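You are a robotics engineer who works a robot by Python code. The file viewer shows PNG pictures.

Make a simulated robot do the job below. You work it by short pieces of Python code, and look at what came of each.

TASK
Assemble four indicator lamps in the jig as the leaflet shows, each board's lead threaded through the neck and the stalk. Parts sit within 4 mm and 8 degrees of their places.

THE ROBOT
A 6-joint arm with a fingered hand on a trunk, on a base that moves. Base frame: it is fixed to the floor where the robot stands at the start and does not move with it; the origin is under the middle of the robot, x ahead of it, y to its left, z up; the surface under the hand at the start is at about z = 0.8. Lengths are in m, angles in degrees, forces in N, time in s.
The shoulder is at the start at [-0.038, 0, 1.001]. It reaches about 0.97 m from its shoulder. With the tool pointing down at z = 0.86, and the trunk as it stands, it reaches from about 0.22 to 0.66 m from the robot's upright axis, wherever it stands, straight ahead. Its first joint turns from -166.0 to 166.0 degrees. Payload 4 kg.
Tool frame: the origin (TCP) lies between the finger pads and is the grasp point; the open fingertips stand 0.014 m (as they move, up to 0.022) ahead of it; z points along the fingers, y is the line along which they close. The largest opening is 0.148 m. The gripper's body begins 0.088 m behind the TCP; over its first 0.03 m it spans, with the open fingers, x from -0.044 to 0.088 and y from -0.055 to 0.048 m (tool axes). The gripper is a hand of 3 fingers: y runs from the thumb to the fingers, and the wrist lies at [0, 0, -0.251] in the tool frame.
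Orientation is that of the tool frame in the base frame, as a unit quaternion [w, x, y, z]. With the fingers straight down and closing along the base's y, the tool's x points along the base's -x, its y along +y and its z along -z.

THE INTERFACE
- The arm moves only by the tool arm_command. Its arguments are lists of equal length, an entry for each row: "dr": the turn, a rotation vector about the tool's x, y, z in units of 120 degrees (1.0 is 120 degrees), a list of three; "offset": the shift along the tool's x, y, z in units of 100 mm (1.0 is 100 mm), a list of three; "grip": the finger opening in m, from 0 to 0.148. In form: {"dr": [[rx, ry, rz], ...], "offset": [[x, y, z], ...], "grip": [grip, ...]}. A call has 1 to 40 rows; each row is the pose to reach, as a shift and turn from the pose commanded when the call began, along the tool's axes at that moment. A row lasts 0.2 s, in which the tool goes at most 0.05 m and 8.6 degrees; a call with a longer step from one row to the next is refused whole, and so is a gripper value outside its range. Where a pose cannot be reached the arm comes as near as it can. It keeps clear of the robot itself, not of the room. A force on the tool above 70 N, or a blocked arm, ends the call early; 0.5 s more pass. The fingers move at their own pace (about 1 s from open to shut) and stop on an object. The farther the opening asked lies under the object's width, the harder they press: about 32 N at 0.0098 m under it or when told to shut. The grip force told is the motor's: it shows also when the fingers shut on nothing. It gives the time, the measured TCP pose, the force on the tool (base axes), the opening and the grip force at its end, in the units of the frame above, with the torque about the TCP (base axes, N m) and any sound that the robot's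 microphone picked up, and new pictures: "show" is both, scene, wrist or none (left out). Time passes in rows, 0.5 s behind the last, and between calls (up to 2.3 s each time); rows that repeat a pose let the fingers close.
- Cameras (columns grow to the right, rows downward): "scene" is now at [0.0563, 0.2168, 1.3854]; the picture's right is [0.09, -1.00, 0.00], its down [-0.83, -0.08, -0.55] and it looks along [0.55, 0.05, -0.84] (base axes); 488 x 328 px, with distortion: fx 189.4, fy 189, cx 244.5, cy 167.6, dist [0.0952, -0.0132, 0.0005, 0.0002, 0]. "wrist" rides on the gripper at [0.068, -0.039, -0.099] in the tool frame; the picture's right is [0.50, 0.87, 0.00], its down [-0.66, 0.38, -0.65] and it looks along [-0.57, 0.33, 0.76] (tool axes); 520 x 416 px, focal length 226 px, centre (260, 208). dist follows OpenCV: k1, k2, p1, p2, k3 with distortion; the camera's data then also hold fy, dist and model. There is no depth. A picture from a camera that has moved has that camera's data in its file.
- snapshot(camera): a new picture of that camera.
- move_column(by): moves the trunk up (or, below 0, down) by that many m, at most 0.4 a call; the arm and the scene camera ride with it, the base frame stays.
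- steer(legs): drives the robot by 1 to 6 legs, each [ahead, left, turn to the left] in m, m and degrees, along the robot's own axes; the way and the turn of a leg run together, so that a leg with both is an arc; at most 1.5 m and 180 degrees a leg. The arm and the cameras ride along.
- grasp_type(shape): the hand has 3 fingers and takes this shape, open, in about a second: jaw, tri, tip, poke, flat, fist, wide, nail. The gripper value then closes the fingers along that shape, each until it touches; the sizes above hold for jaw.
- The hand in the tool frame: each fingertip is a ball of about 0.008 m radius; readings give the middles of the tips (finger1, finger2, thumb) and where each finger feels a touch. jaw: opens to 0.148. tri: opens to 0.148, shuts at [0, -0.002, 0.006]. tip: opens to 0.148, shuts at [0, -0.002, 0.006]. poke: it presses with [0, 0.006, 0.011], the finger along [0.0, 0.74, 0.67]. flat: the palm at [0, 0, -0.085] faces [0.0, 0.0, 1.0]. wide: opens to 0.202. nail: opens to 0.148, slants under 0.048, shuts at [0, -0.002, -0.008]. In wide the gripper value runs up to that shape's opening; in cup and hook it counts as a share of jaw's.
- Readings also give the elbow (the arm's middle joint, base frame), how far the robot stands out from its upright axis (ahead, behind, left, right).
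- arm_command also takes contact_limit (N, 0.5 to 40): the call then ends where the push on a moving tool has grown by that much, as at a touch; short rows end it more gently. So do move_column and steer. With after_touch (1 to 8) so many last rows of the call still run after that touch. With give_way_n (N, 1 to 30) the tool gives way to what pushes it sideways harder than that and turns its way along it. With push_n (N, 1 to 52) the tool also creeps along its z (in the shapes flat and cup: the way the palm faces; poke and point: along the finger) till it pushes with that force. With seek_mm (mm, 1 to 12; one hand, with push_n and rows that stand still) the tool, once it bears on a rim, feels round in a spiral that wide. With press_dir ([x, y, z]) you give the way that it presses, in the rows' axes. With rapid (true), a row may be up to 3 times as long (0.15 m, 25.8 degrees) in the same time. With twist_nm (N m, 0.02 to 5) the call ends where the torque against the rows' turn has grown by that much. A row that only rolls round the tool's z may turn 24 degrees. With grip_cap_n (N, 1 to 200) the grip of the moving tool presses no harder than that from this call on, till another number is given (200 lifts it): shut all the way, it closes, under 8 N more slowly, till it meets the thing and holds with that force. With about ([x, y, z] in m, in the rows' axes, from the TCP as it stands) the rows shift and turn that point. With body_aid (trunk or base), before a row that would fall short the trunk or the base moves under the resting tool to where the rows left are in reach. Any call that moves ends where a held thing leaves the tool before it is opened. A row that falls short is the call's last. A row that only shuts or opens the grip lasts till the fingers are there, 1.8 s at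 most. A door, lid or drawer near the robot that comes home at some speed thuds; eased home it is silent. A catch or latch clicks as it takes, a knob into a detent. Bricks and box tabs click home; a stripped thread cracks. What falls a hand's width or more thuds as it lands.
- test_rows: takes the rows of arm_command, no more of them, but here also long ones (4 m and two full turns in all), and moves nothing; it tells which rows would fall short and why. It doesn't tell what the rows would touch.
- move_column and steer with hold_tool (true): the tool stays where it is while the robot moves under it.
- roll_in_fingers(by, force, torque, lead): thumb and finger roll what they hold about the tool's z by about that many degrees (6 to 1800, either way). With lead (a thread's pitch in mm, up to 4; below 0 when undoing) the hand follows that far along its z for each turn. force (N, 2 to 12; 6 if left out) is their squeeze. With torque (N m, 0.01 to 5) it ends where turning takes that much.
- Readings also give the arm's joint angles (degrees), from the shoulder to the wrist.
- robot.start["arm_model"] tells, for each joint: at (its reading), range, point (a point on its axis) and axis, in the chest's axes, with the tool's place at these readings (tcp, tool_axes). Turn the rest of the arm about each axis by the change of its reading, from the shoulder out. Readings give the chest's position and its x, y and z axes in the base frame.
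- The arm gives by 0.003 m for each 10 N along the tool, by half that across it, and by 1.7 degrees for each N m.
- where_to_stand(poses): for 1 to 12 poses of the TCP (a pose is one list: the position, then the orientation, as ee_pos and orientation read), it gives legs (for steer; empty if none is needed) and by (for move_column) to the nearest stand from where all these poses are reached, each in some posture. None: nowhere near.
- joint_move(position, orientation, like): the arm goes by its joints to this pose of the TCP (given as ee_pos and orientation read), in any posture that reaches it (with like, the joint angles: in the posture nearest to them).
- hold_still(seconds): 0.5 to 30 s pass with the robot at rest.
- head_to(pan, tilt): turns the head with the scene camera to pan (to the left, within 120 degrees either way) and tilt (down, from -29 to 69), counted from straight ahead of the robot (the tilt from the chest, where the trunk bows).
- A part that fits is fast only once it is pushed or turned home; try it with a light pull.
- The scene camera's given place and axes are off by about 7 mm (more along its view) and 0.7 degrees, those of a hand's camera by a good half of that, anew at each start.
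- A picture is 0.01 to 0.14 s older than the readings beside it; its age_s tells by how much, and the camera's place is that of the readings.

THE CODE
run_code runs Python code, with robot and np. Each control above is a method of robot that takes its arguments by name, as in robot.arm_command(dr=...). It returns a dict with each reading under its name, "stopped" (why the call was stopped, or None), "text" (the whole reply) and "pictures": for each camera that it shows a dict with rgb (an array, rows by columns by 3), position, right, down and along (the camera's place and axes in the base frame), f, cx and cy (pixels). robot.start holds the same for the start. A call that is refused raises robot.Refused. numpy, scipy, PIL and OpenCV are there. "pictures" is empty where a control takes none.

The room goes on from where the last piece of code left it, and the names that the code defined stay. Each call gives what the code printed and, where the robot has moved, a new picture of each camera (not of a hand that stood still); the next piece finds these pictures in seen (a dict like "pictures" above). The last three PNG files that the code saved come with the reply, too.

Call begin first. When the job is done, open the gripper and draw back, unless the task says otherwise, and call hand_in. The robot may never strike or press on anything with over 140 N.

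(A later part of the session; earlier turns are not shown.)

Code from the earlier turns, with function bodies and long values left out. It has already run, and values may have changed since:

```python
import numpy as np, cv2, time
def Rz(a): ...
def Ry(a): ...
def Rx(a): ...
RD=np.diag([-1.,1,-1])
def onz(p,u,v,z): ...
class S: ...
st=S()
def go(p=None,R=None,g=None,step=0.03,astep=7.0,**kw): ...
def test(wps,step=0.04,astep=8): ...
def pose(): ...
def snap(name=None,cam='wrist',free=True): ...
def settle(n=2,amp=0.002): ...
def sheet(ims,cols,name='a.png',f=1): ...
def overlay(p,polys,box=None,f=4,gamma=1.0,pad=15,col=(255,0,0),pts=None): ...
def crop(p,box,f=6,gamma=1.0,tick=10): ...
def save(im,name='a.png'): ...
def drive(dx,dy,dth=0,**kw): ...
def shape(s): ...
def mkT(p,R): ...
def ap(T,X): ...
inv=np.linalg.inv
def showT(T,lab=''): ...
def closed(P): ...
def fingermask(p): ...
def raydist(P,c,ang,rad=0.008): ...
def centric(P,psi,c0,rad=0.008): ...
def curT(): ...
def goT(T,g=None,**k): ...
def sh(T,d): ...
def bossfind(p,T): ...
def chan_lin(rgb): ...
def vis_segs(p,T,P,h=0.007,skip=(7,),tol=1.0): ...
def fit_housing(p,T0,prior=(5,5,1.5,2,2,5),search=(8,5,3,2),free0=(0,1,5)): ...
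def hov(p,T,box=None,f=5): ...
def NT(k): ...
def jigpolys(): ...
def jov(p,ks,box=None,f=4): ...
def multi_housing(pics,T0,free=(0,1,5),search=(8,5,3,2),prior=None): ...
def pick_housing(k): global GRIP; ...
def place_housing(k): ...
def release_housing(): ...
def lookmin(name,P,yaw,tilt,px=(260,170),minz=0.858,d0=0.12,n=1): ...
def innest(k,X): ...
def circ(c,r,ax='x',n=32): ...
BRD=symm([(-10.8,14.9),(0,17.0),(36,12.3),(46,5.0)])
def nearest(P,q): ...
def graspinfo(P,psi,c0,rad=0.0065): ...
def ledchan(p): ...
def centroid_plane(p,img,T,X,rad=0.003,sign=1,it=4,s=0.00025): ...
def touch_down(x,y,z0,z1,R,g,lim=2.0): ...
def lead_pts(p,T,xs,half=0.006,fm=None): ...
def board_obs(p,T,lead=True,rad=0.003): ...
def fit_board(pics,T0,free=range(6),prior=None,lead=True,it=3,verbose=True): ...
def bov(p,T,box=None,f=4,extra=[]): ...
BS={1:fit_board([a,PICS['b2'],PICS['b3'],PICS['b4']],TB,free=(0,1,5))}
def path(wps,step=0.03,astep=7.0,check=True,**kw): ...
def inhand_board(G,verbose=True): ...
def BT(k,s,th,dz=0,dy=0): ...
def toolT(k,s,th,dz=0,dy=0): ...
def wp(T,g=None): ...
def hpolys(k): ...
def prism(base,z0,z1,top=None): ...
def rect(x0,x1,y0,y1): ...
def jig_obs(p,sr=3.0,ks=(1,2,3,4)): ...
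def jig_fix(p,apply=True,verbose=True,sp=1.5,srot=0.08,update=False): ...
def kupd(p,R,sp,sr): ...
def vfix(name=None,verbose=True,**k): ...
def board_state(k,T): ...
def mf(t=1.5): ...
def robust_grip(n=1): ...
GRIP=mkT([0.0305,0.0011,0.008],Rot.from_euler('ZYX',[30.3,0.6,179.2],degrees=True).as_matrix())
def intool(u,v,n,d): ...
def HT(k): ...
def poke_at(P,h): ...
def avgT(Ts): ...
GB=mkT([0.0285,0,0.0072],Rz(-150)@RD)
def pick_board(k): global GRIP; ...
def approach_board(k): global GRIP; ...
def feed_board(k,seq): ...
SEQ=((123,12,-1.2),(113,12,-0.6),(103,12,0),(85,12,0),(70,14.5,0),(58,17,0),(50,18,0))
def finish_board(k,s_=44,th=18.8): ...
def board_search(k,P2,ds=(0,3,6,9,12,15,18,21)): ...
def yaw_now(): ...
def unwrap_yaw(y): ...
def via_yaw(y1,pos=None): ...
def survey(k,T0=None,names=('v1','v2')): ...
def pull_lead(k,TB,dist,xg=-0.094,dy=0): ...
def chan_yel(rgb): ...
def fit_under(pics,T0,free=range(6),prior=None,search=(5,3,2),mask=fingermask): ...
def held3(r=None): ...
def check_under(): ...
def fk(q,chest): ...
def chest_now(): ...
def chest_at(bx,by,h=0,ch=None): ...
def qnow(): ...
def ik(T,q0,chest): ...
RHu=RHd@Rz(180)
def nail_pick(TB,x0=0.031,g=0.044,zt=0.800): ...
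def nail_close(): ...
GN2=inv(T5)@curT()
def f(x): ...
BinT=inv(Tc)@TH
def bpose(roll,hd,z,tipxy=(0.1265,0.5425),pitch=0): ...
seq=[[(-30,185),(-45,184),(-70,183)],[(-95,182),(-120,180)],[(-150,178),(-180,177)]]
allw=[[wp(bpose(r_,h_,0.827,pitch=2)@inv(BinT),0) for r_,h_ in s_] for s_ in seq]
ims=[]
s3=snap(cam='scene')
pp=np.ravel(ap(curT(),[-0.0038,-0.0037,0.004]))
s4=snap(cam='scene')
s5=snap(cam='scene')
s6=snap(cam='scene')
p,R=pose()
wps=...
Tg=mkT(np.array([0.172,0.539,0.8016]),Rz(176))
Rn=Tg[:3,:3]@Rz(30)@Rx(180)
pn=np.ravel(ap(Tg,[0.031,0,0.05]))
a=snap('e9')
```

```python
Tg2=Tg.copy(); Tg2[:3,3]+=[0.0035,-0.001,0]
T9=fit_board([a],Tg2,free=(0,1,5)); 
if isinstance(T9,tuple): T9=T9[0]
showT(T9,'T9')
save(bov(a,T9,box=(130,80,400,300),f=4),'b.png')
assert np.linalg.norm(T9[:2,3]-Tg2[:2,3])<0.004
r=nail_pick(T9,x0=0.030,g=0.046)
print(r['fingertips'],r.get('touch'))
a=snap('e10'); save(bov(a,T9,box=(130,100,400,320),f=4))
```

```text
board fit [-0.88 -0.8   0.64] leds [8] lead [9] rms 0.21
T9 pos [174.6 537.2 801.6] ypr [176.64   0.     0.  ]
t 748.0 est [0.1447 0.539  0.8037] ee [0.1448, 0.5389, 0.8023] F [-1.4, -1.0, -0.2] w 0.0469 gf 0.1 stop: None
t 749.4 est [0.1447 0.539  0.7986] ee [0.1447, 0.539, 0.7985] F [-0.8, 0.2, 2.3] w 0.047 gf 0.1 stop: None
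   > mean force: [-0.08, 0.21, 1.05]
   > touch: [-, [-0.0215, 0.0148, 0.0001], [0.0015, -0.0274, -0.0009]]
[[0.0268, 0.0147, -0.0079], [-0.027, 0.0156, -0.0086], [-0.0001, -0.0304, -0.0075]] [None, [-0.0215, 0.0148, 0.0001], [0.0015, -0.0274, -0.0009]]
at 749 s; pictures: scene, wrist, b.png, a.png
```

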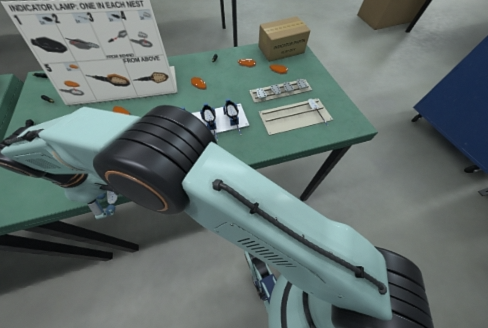

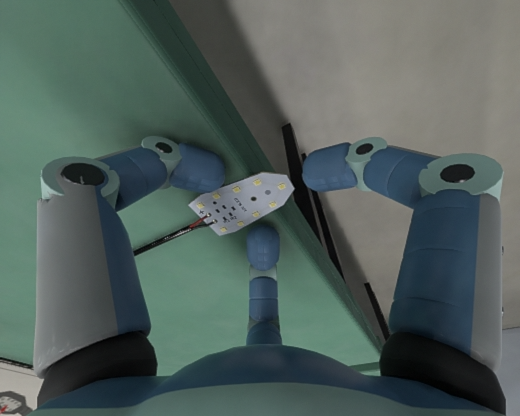

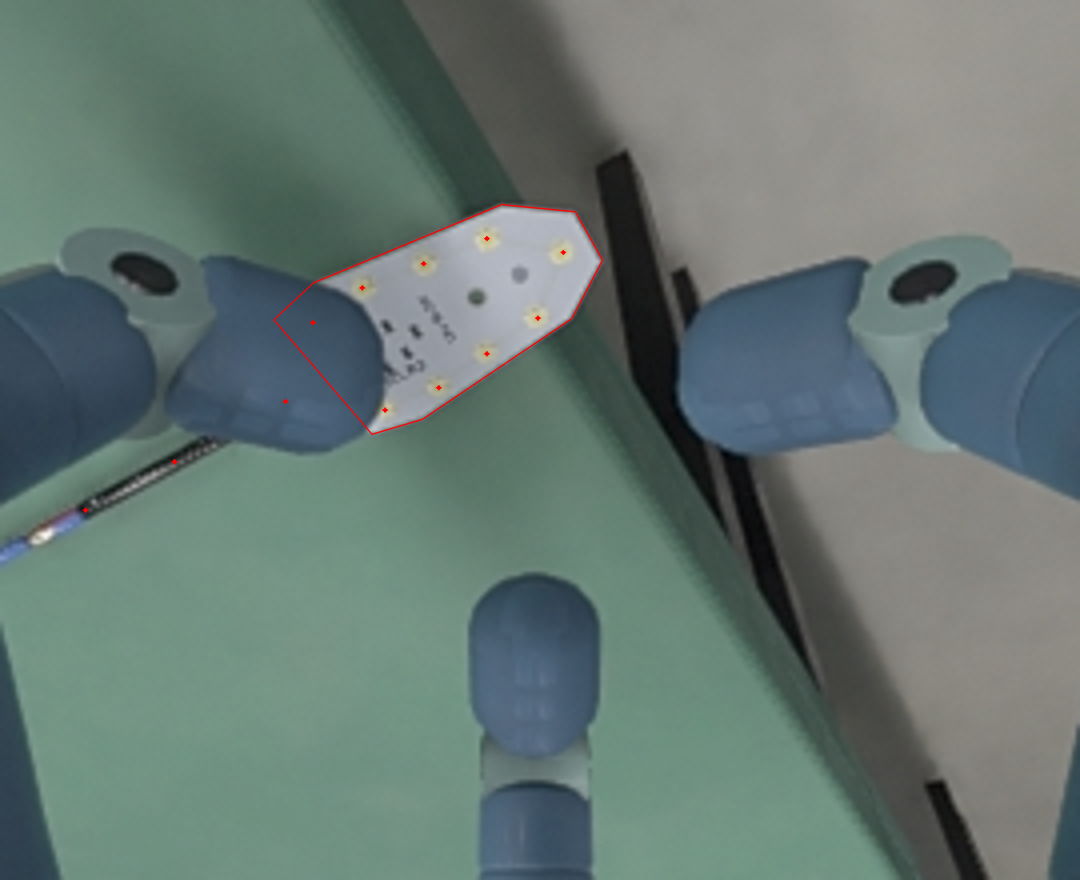

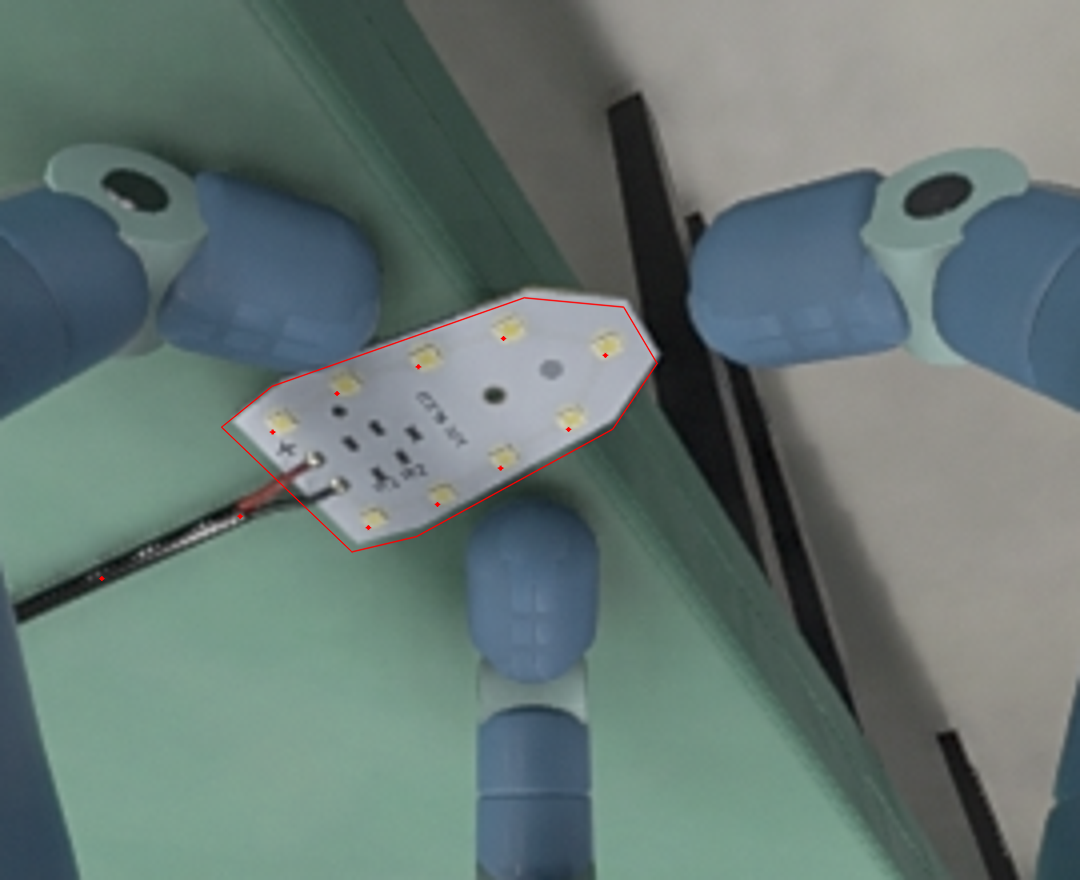

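```python
r=nail_close(); snap()
def check_up(G):
    a=snap(); T1=fit_board([a],curT()@inv(G),prior=(5,5,2,3,3,5)); G=inv(T1)@curT(); showT(G,'   tool in board'); return a,T1,G
assert held3()
p,R=pose()
go(p+[0,0,0.010],R,0,step=0.004); print(st.r['fingertips'],st.r.get('touch'))
a,T10,GN3=check_up(GN2); showT(T10,'T10')
save(bov(a,T10,box=(130,100,400,320),f=4))
```

```text
t 751.2 est [0.1449 0.5386 0.7981] ee [0.1449, 0.5386, 0.7981] F [0.5, -0.3, 2.0] w 0.028 gf 4.9 stop: None
   > mean force: [0.67, 0.31, 3.05]
   > touch: [[0.0073, 0.0093, -0.0026], [-0.0186, 0.0066, -0.0026], [-0.0035, -0.0199, -0.0012]]
[[0.0147, 0.0082, -0.0094], [-0.0198, 0.0111, -0.0093], [0.0004, -0.0233, -0.008]] [[0.0073, 0.0093, -0.0026], [-0.0186, 0.0066, -0.0026], [-0.0035, -0.0199, -0.0012]]
t 752.1 est [0.1443 0.5384 0.8085] ee [0.1438, 0.538, 0.8086] F [-0.2, -0.5, 0.3] w 0.0271 gf 3.9 stop: None
   > touch: [[0.0076, 0.0096, -0.0016], [-0.0187, 0.0059, -0.0017], [-0.0054, -0.0177, -0.0014]]
[[0.0147, 0.0082, -0.0094], [-0.0199, 0.0128, -0.0075], [0.0004, -0.0233, -0.008]] [[0.0076, 0.0096, -0.0016], [-0.0187, 0.0059, -0.0017], [-0.0054, -0.0177, -0.0014]]
board fit [ 2.38  0.68 -1.92  0.09  1.44  0.66] leds [8] lead [12] rms 0.09
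   tool in board pos [34.7  0.8  0.9] ypr [  28.01   -1.25 -179.97]
T10 pos [179.4 538.1 807.9] ypr [178.57   1.32  -0.55]
at 752 s; pictures: scene, wrist, a.png
```

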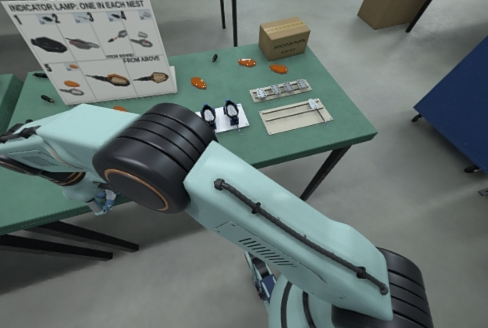

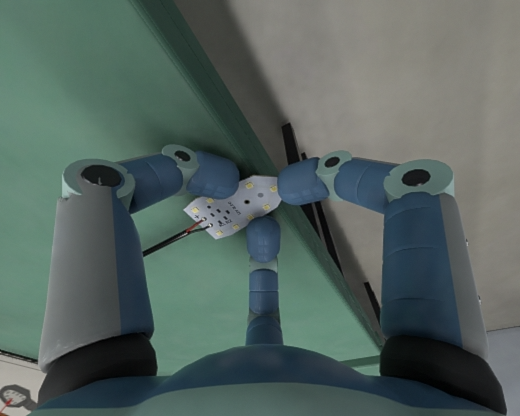

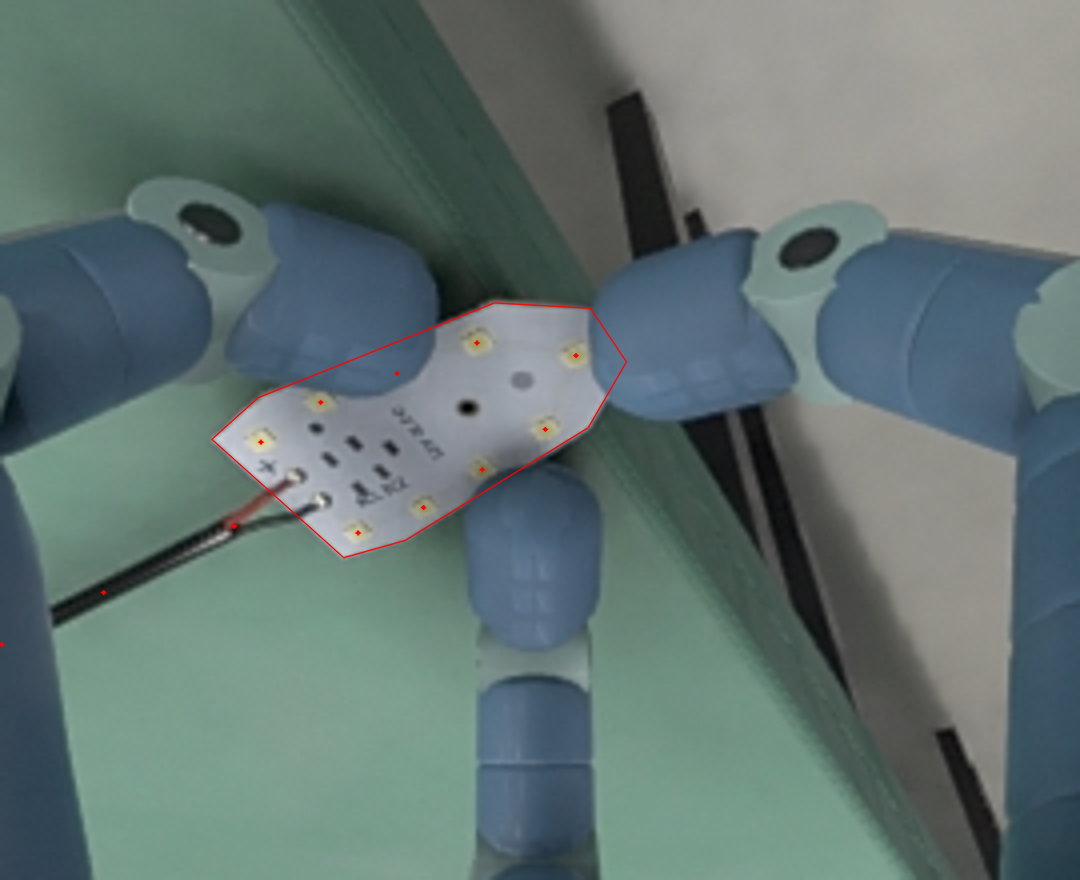

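```python
for k in BS: showT(BS[k],f'BS{k}')
def tpose(xy,hd,z): 
    Tb=mkT(np.zeros(3),Rz(hd)); Tt=Tb@GN3; Tt[:3,3]=[xy[0],xy[1],z]; return Tt
stages=[[((0.19,0.52),178,0.822)],[((0.19,0.52),90,0.822)],[((0.19,0.33),90,0.825),((0.19,0.27),90,0.858),((0.19,0.13),90,0.858)],[((0.20,0.0),90,0.858),((0.22,-0.02),90,0.84)],[((0.27,-0.06),45,0.835),((0.32,-0.10),-3,0.835)]]
W=[[wp(tpose(*s_),0) for s_ in S_] for S_ in stages]
print(test(sum(W,[])))
for w_ in W:
    r=path(w_,step=0.018,astep=6,quiet=True); a,Tq,Gq=check_up(GN3)
    if not held3() or np.linalg.norm(Gq[:3,3]-GN3[:3,3])>0.003: print('grip changed'); break
print(st.r['joint angles'])
```

```text
BS1 pos [288.6 -63.1 811.6] ypr [-3.15  0.    0.  ]
BS2 pos [ 290.3 -119.1  811.6] ypr [-2.95  0.    0.  ]
BS3 pos [ 280.5 -190.5  811.6] ypr [-3.03  0.    0.  ]
BS4 pos [ 282.3 -249.2  811.6] ypr [-3.2  0.   0. ]
Traceback (most recent call last):
  File "code113", line 6, in <module>
    print(test(sum(W,[])))
          ~~~~^^^^^^^^^^^
Refused: dr must be a list of 1 to 40 entries
at 752 s; pictures: none, as the robot has not moved
```

```python
print(test([w_[-1] for w_ in W],step=0.1,astep=20))
for w_ in W:
    r=path(w_,step=0.018,astep=6,quiet=True); a,Tq,Gq=check_up(GN3)
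    if not held3() or np.linalg.norm(Gq[:3,3]-GN3[:3,3])>0.003: print('grip changed'); break
print(st.r['joint angles'])
save(overlay(a,[ap(BS[k],closed(BRD)) for k in (1,2,3,4)],box=(0,0,520,416),f=3))
```

```text
would fall short: row 17 (row 17: joint 6 at its end (1 is at the shoulder); short by 0.011 m and 137.0 degrees; another posture of the arm reaches the last pose; with body_aid the robot looks for a place from which the rows are in reach)
fingertips at the last pose, as now bent (base frame): [[0.339, -0.101, 0.845], [0.308, -0.119, 0.843], [0.312, -0.078, 0.843]]
board fit [-0.18  0.31  0.32 -0.03  0.04  0.55] leds [8] lead [13] rms 0.09
   tool in board pos [34.6  0.8  0.5] ypr [  27.46   -1.2  -179.98]
board fit [ 0.31  0.28  1.35 -2.04 -0.86  1.21] leds [7] lead [11] rms 0.09
   tool in board pos [34.5  0.4  0.8] ypr [ 26.81  -3.46 179.86]
board fit [-0.01 -0.13  0.81 -1.53 -0.12  0.47] leds [7] lead [10] rms 0.08
   tool in board pos [34.9  0.5  1. ] ypr [ 27.55  -2.65 179.42]
board fit [-0.02 -0.11  0.66 -0.74 -0.42  0.89] leds [8] lead [10] rms 0.08
   tool in board pos [34.9  0.3  0.7] ypr [  27.12   -2.1  -179.95]
board fit [-0.24 -0.12  0.58 -0.86  0.65  1.19] leds [7] lead [13] rms 0.07
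   tool in board pos [35.   0.2  0.7] ypr [  26.81   -2.2  -179.46]
[14.7, 36.9, 0.0, 71.9, 4.6, 59.6, 48.4]
at 767 s; pictures: scene, wrist, a.png
```

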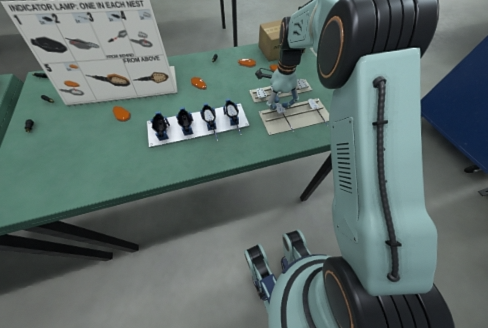

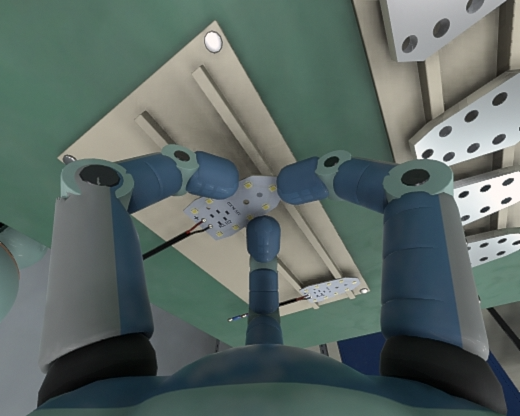

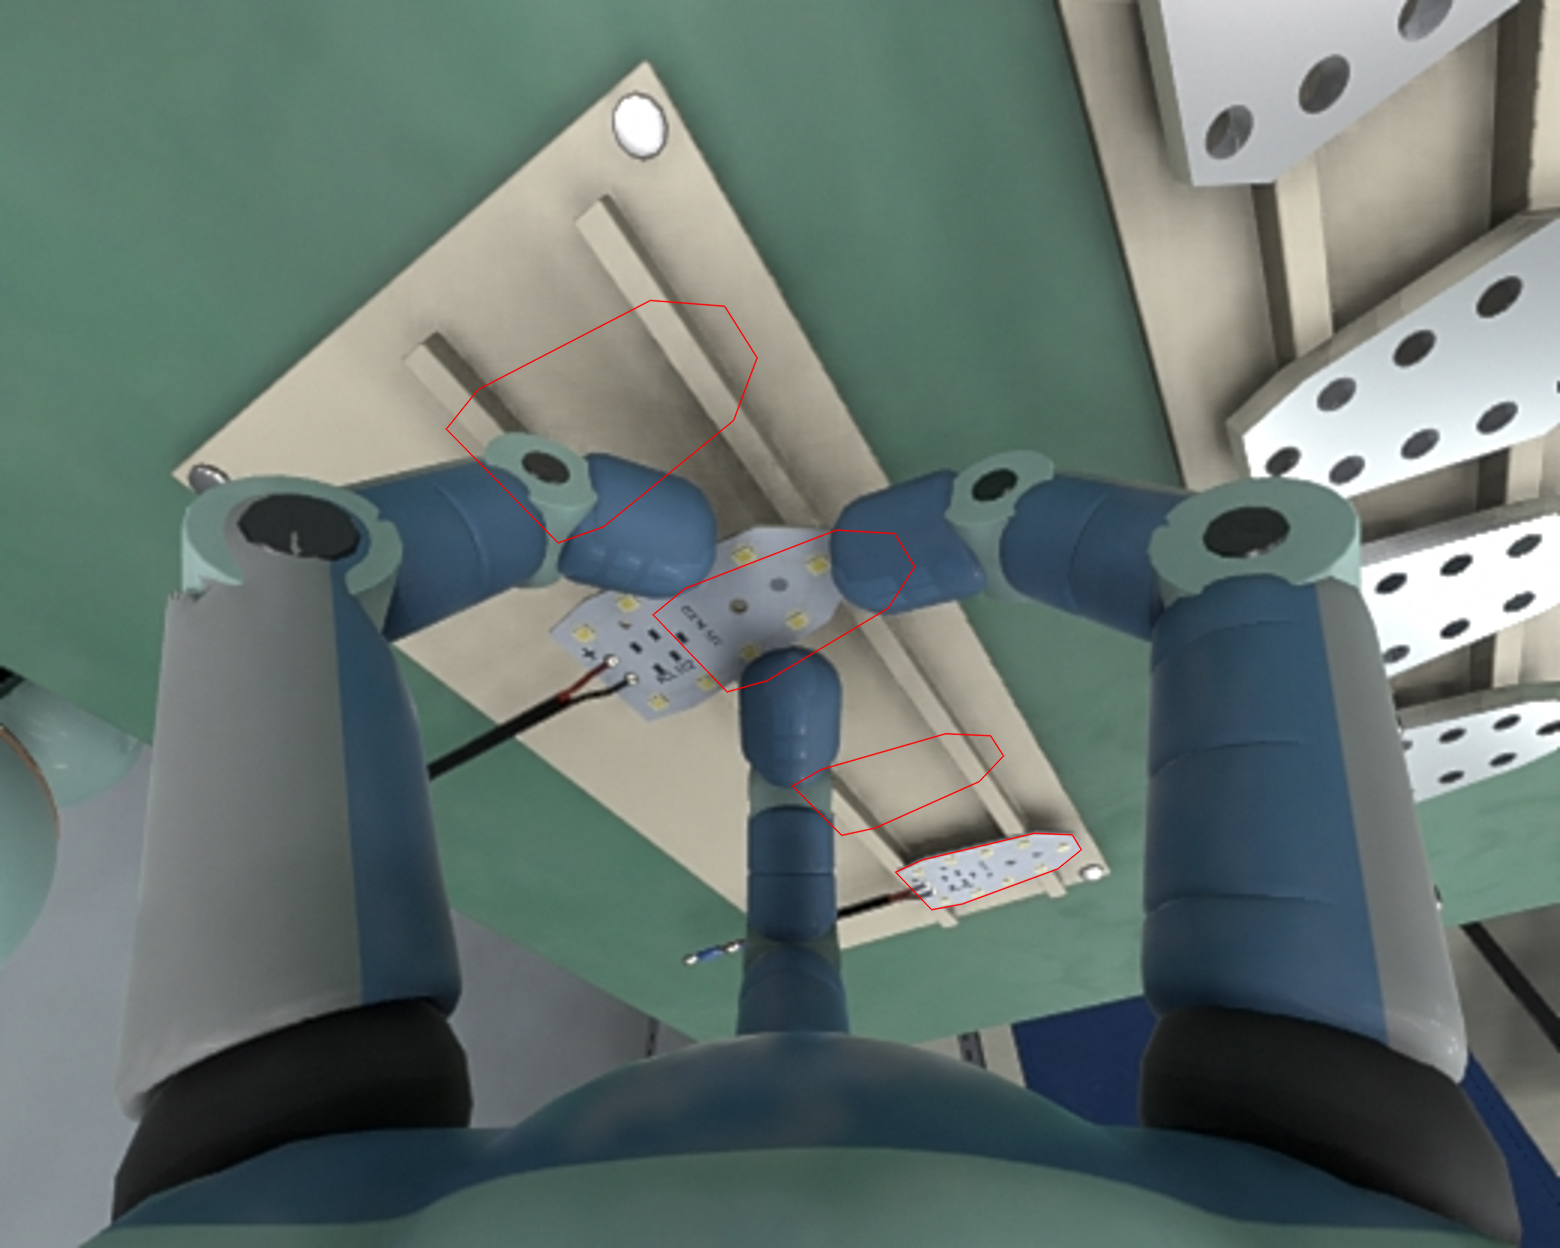

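```python
for u,v in [(577,220),(600,202),(404,357),(425,340),(1003,830),(1022,828),(895,870)]:
    X=onz(a,u/3-0.33,v/3-0.33,0.810); print([ (np.ravel(ap(inv(BS[k]),X))*1e3).round(1)[:2] for k in (2,3,4)])
GN3=Gq
Tt=BS[2].copy(); Tt[2,3]=0.820
goT(Tt@inv(np.eye(4))@GN3,0,step=0.008); a,Tq,GN3=check_up(GN3); showT(Tq)
Tt[2,3]=0.8112; r=goT(Tt@GN3,0,step=0.002,contact_limit=1.5); a,Tq,Gq=check_up(GN3); showT(Tq)
save(bov(a,Tq,box=(130,100,400,320),f=4))
```

```text
[array([28.7, 83.2]), array([ 34.6, 155. ]), array([ 29.1, 213.7])]
[array([33.4, 83.1]), array([ 39.3, 155. ]), array([ 33.8, 213.6])]
[array([-12.1,  83.7]), array([ -6.2, 155.5]), array([-11.7, 214. ])]
[array([-6.5, 83.7]), array([ -0.6, 155.5]), array([ -6.1, 214. ])]
[array([  26.6, -114.1]), array([ 32.8, -42.3]), array([27.9, 16.4])]
[array([  32.1, -116.3]), array([ 38.3, -44.4]), array([33.4, 14.2])]
[array([ -12.7, -117.1]), array([ -6.5, -45.2]), array([-11.4,  13.3])]
t 768.7 est [ 0.325  -0.1213  0.8207] ee [0.3245, -0.1227, 0.8206] F [0.1, 0.0, -0.3] w 0.0272 gf 5.3 stop: None
   > touch: [[0.0078, 0.0089, -0.0022], [-0.0178, 0.0066, -0.0035], [-0.0059, -0.0181, -0.0006]]
board fit [-0.    0.    0.    0.03 -0.   -0.01] leds [7] lead [13] rms 0.08
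   tool in board pos [35.   0.2  0.7] ypr [  26.83   -2.19 -179.49]
 pos [ 290.  -119.7  820.3] ypr [-3.03  0.13 -0.04]
t 770.0 est [ 0.325  -0.1207  0.8119] ee [0.3242, -0.121, 0.812] F [0.1, -0.1, 0.3] w 0.0272 gf 5.2 stop: None
   > touch: [[0.0076, 0.0087, -0.0026], [-0.0182, 0.0055, -0.0031], [-0.0048, -0.0184, -0.0017]]
board fit [ 0.01 -0.    0.15 -0.06  0.32  0.03] leds [7] lead [13] rms 0.06
   tool in board pos [35.   0.2  0.7] ypr [  26.8    -2.5  -179.57]
 pos [ 290.  -119.3  811.3] ypr [-2.96  0.17 -0.29]
at 770 s; pictures: scene, wrist, a.png
```

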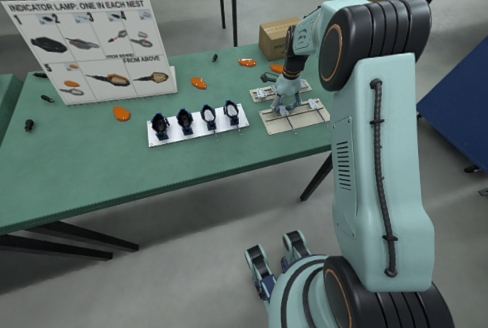

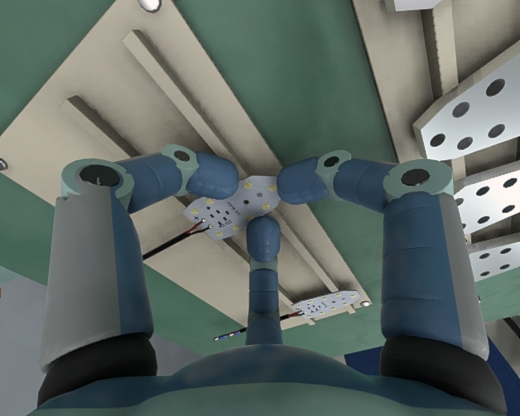

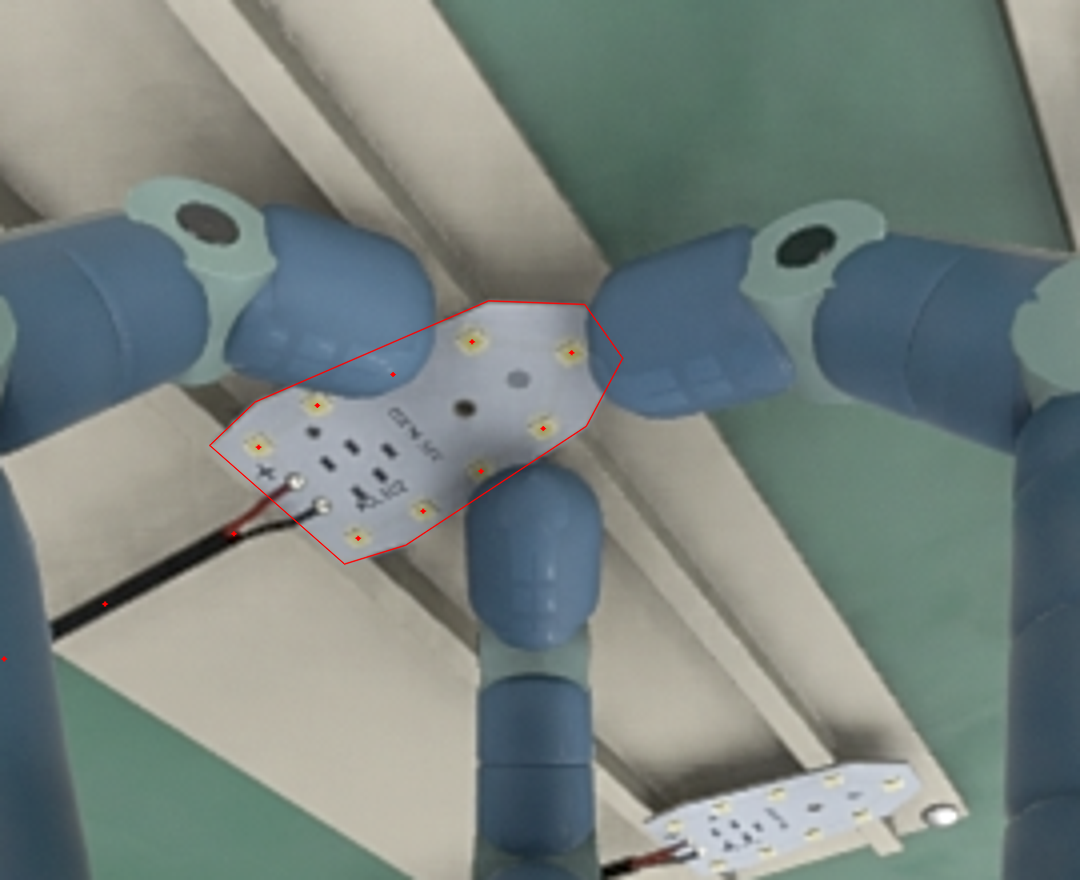

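```python
p,R=pose(); go(p-[0,0,0.0006],R,0,quiet=True); p,R=pose()
path([(p,R,g) for g in (0.029,0.033,0.038,0.046,0.046)])
go(p+[0,0,0.04],R,0.046,step=0.008); snap(); settle(1); a=snap()
Tb=fit_board([a],BS[2],free=(0,1,5)); showT(Tb); BS3old=BS[3]; BS[3]=Tb
save(bov(a,Tb,box=(130,80,400,300),f=4))
go(np.array([0.22,-0.05,0.97]),R,0.046); shape('jaw'); go(None,None,0.048)
import dis
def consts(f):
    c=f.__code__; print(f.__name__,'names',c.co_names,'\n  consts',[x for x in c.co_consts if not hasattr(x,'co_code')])
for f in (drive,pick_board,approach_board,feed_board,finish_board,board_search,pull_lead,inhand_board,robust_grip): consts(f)
print(SEQ)
```

```text
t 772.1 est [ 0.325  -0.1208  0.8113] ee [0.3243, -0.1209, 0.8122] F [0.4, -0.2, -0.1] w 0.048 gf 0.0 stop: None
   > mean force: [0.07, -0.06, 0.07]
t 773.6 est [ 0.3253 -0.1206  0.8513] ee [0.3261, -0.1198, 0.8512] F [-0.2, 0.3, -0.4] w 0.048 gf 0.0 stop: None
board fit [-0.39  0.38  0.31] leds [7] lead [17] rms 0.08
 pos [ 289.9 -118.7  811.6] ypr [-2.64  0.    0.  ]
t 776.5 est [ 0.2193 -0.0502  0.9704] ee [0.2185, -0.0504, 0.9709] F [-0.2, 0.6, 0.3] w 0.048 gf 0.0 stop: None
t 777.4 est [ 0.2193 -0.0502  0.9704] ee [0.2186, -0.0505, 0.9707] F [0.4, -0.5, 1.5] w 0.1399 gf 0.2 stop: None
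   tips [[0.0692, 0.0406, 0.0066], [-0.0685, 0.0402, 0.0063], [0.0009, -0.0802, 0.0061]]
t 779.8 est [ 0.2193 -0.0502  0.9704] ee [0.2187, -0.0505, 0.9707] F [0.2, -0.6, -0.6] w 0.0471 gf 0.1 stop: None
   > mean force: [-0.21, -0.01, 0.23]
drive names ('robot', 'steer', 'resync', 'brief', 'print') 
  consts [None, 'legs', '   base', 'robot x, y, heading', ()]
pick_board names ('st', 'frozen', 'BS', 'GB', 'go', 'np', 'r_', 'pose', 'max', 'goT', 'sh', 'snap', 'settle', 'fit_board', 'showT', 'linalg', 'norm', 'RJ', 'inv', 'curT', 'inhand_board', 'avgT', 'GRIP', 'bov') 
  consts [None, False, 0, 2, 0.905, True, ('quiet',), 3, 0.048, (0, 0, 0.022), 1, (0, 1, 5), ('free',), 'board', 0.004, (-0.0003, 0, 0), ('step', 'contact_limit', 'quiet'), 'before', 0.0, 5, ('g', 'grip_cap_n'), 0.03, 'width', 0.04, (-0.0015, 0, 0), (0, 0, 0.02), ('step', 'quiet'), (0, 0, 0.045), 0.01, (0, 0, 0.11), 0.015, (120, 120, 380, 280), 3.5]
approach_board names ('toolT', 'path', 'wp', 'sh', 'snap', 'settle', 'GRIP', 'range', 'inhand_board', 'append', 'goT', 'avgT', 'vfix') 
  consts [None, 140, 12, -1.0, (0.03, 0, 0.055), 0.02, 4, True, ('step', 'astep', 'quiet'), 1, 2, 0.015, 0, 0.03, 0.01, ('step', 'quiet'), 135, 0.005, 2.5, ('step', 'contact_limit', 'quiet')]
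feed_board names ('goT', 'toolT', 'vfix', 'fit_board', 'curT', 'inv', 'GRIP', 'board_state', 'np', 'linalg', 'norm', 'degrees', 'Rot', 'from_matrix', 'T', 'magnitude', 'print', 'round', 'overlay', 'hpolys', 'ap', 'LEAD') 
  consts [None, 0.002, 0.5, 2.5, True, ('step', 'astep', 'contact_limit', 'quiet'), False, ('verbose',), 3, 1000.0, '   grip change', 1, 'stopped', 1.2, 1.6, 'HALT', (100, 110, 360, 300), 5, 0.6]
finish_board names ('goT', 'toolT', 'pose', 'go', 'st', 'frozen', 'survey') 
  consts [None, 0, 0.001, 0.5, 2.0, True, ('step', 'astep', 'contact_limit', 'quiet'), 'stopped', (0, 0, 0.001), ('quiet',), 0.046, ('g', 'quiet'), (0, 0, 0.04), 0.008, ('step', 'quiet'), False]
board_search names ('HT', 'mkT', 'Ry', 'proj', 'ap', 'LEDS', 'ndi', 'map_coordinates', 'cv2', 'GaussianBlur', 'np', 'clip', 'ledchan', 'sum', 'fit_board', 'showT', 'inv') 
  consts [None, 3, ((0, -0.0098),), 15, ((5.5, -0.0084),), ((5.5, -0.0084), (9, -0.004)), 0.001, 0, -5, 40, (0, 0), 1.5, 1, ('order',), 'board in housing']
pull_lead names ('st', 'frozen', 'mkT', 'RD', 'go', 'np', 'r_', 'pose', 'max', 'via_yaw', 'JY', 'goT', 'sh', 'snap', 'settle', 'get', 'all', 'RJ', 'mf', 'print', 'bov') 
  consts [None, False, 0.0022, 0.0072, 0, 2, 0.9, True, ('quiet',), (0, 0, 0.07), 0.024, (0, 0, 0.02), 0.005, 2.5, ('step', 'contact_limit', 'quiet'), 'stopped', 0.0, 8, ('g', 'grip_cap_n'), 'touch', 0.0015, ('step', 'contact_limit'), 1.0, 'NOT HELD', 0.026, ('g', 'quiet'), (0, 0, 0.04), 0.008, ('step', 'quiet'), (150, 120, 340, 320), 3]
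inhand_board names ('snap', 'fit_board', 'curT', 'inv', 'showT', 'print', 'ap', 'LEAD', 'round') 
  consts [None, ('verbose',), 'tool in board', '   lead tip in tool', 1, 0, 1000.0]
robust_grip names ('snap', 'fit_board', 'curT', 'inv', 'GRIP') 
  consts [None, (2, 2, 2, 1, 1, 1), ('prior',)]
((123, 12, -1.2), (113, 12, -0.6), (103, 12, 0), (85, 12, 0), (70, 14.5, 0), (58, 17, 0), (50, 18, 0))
at 780 s; pictures: scene, wrist, a.png
```

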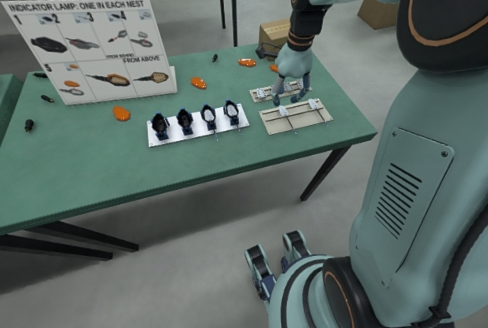

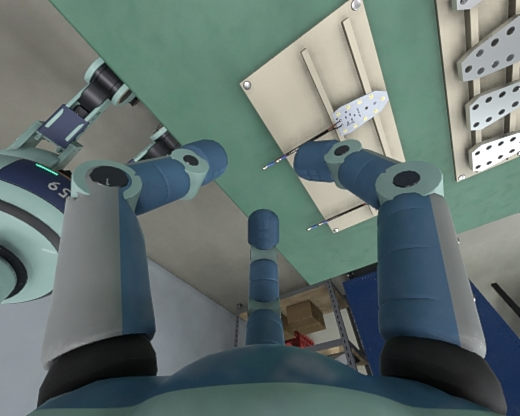

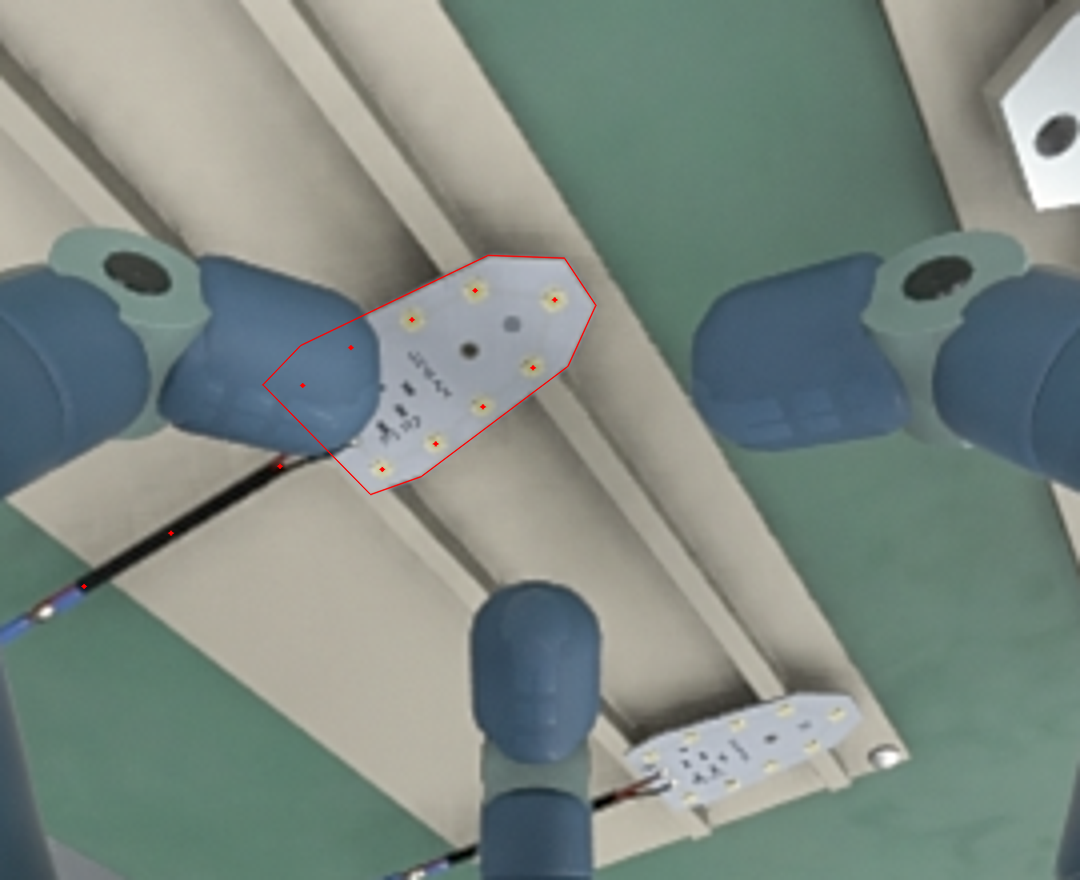

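```python
drive(0.25,-0.016)
def pick_board2(k):
    st.frozen=False
    Tt=BS[k]@GB
    p,R=pose(); go(np.r_[Tt[:2,3],max(0.905,min(p[2],0.93))],Tt[:3,:3],0.048,quiet=True)
    goT(sh(Tt,(0,0,0.022)),0.048,quiet=True); snap(); settle(1); a=snap()
    Tb=fit_board([a],BS[k],free=(0,1,5)); showT(Tb,'board'); assert np.linalg.norm(Tb[:3,3]-BS[k][:3,3])<0.004; BS[k]=Tb
    r=goT(Tb@GB,0.048,step=0.003,contact_limit=2)
    if r['stopped'] or (r.get('touch') and any(x is not None for x in r['touch'])):
        p,R=pose(); r=go(p+[0,0,0.0008],R,0.048)
    a=snap(); Tq=fit_board([a],Tb,free=(0,1,2,5)); showT(inv(Tq)@curT(),'before')
    return a,Tq
a,Tq=pick_board2(3); print(st.r.get('touch'))
save(bov(a,Tq,box=(130,100,400,320),f=4))
```

```text
t 781.9 est [ 0.4712 -0.0665  0.9699] ee [0.4711, -0.0671, 0.9698] F [-0.1, -0.2, -0.2] w 0.0482 gf 0.1 stop: None
   base [0.0003, 0.033, 0.3]
board fit [-0.42 -0.27 -0.14] leds [7] lead [17] rms 0.1
board pos [ 289.5 -119.   811.6] ypr [-2.78  0.    0.  ]
t 788.2 est [ 0.317  -0.1215  0.8184] ee [0.317, -0.1215, 0.8184] F [-0.5, -0.7, -0.1] w 0.0479 gf 0.1 stop: stopped in row 8: the force on the tool changed by as much as was asked; the commanded pose now lies on the row's line, as far along as the tool got
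   > touch: [-, -, [-0.0004, -0.0336, 0.0145]]
   > stopped in row 8: the force on the tool changed by as much as was asked; the commanded pose now lies on the row's line, as far along as the tool got
t 788.7 est [ 0.3179 -0.1213  0.82  ] ee [0.3187, -0.1212, 0.8207] F [-1.0, 0.1, 0.0] w 0.0479 gf 0.0 stop: None
board fit [ 0.02 -0.55 -1.03  0.23] leds [9] lead [15] rms 0.09
before pos [28.  -0.2  8.9] ypr [ 29.68  -0.03 179.99]
None
at 789 s; pictures: scene, wrist, a.png
```

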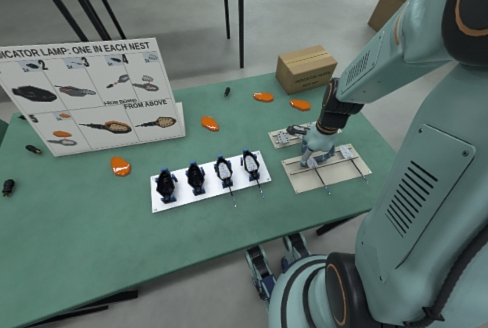

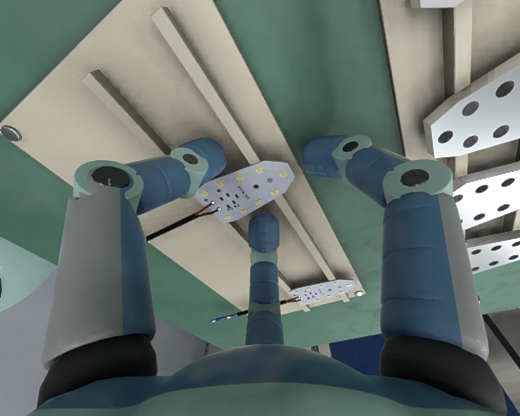

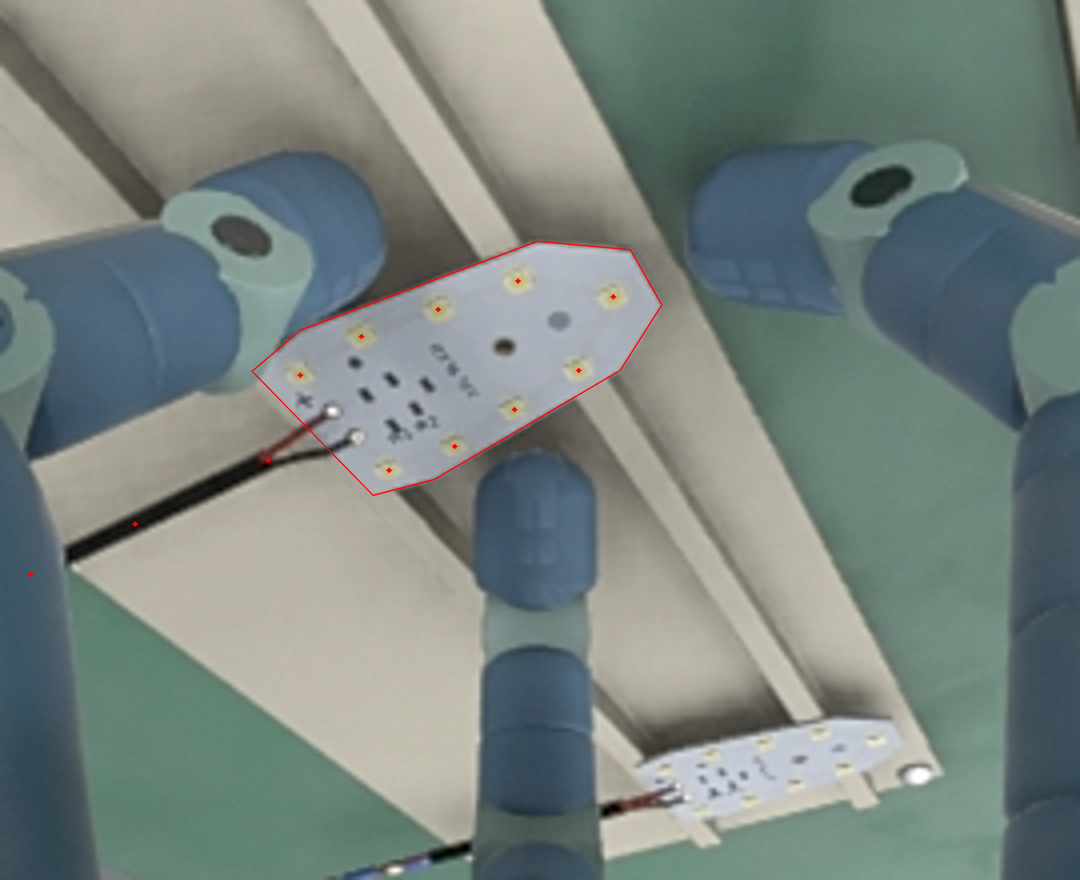

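```python
def close_board(k):
    global GRIP
    go(None,None,0.041,quiet=True); a=snap(); Tq=fit_board([a],BS[k],free=(0,1,2,5),verbose=False); G=inv(Tq)@curT(); showT(G,'before')
    p,R=pose(); r=go(p+[0,0,0.0079-G[2,3]],R,0.041,contact_limit=2)
    r=go(g=0.0,grip_cap_n=5); print(r['fingertips'])
    a=snap(); Tq=fit_board([a],BS[k],prior=(3,3,2,3,3,3)); G=inv(Tq)@curT(); showT(G,'closed')
    assert held3() and 0.03<r['width']<0.04 and max(t[2] for t in r['touch'])<0.0105, 'bad grip'
    p,R=pose(); r=go(p+[0,0,0.010],R,0,step=0.004)
    a=snap(); Tq=fit_board([a],curT()@inv(G),prior=(3,3,2,3,3,3)); G2=inv(Tq)@curT(); showT(G2,'lifted')
    assert held3() and np.linalg.norm(G2[:3,3]-G[:3,3])<0.0015
    GRIP=G2
    return a,Tq
a,Tq=close_board(3)
save(bov(a,Tq,box=(130,100,400,320),f=4))
```

```text
before pos [29.   0.2  9.3] ypr [ 29.67  -0.03 179.99]
t 790.1 est [ 0.3177 -0.1208  0.8183] ee [0.3182, -0.1204, 0.8188] F [0.5, -0.8, 0.3] w 0.0403 gf 0.1 stop: None
   > touch: [-, -, [-0.0005, -0.0298, 0.0153]]
t 791.0 est [ 0.3177 -0.1208  0.8183] ee [0.3183, -0.1205, 0.8187] F [0.5, 0.8, 0.2] w 0.0326 gf 3.6 stop: None
   > mean force: [-0.21, 0.1, 1.16]
   > touch: [[0.0134, 0.0072, 0.0053], [-0.0177, 0.0071, 0.0053], [-0.0047, -0.0177, 0.0059]]
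[[0.0179, 0.0094, 0.0047], [-0.0211, 0.0133, 0.0047], [0.0002, -0.0231, 0.0054]]
board fit [-3.44 -1.75 -1.3   0.57 -0.01 -0.15] leds [7] lead [10] rms 0.06
closed pos [31.7  1.7  8.2] ypr [ 30.     0.25 179.5 ]
t 792.1 est [ 0.3177 -0.1208  0.8282] ee [0.3174, -0.1213, 0.827] F [-1.2, 0.4, 0.3] w 0.0309 gf 3.2 stop: None
   > touch: [[0.0114, 0.0071, 0.0053], [-0.0181, 0.0064, 0.0055], [-0.0041, -0.0169, 0.0057]]
board fit [-1.12 -0.41 -1.62 -0.2  -2.21 -0.01] leds [7] lead [10] rms 0.12
lifted pos [33.2  2.2  8.5] ypr [  30.02    2.13 -179.31]
Traceback (most recent call last):
  File "code118", line 13, in <module>
    a,Tq=close_board(3)
         ~~~~~~~~~~~^^^
  File "code118", line 10, in close_board
    assert held3() and np.linalg.norm(G2[:3,3]-G[:3,3])<0.0015
           ^^^^^^^^^^^^^^^^^^^^^^^^^^^^^^^^^^^^^^^^^^^^^^^^^^^
AssertionError
at 792 s; pictures: scene, wrist
```

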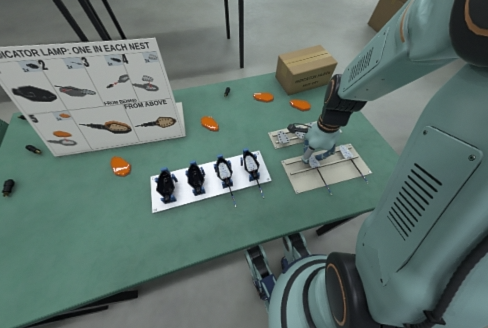

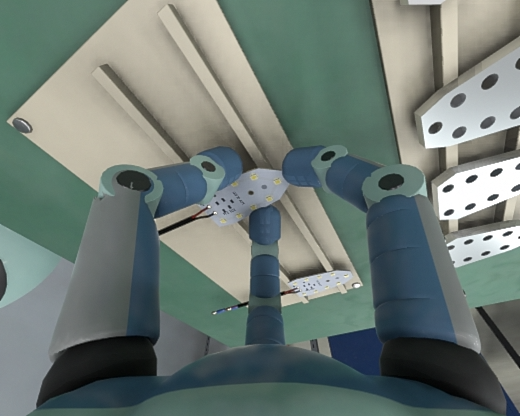

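```python
showT(GRIP,'old GRIP'); G=inv(Tq)@curT()
G=mkT(np.array([0.0332,0.0022,0.0085]),Rz(30)@Ry(2.1)@Rx(180.7))
for i in range(3):
    r=robot.hold_still(seconds=2); st.r=r
    a=snap(); Tq=fit_board([a],curT()@inv(G),prior=(3,3,3,5,5,5),verbose=False); G=inv(Tq)@curT(); showT(G,'G'); print(r['width'],r['gripper_force'],r['fingertips'],r['touch'])
save(bov(a,Tq,box=(130,100,400,320),f=4))
```

```text
old GRIP pos [32.2 13.7 20.9] ypr [ 30.9    3.82 178.94]
G pos [32.8  2.4  9.2] ypr [ 30.24  -0.06 179.31]
0.0302 4.6 [[0.0179, 0.0102, 0.0049], [-0.0207, 0.0137, 0.0062], [-0.0009, -0.0212, 0.0064]] [[0.0121, 0.0074, 0.0054], [-0.0175, 0.0064, 0.0055], [-0.0034, -0.0163, 0.0061]]
G pos [32.9  2.1  8.7] ypr [  30.13   -0.35 -179.93]
0.0308 4.9 [[0.0179, 0.0102, 0.0049], [-0.0204, 0.0124, 0.0055], [-0.0009, -0.0212, 0.0064]] [[0.0116, 0.0062, 0.0052], [-0.0182, 0.0067, 0.0044], [-0.003, -0.0168, 0.0046]]
G pos [32.9  2.   8.6] ypr [  30.15   -0.36 -179.97]
0.0308 4.6 [[0.0179, 0.0102, 0.0049], [-0.0204, 0.0124, 0.0055], [-0.0009, -0.0212, 0.0064]] [[0.0124, 0.007, 0.0052], [-0.0182, 0.0075, 0.0039], [-0.0031, -0.017, 0.005]]
at 798 s; pictures: scene, wrist, a.png
```

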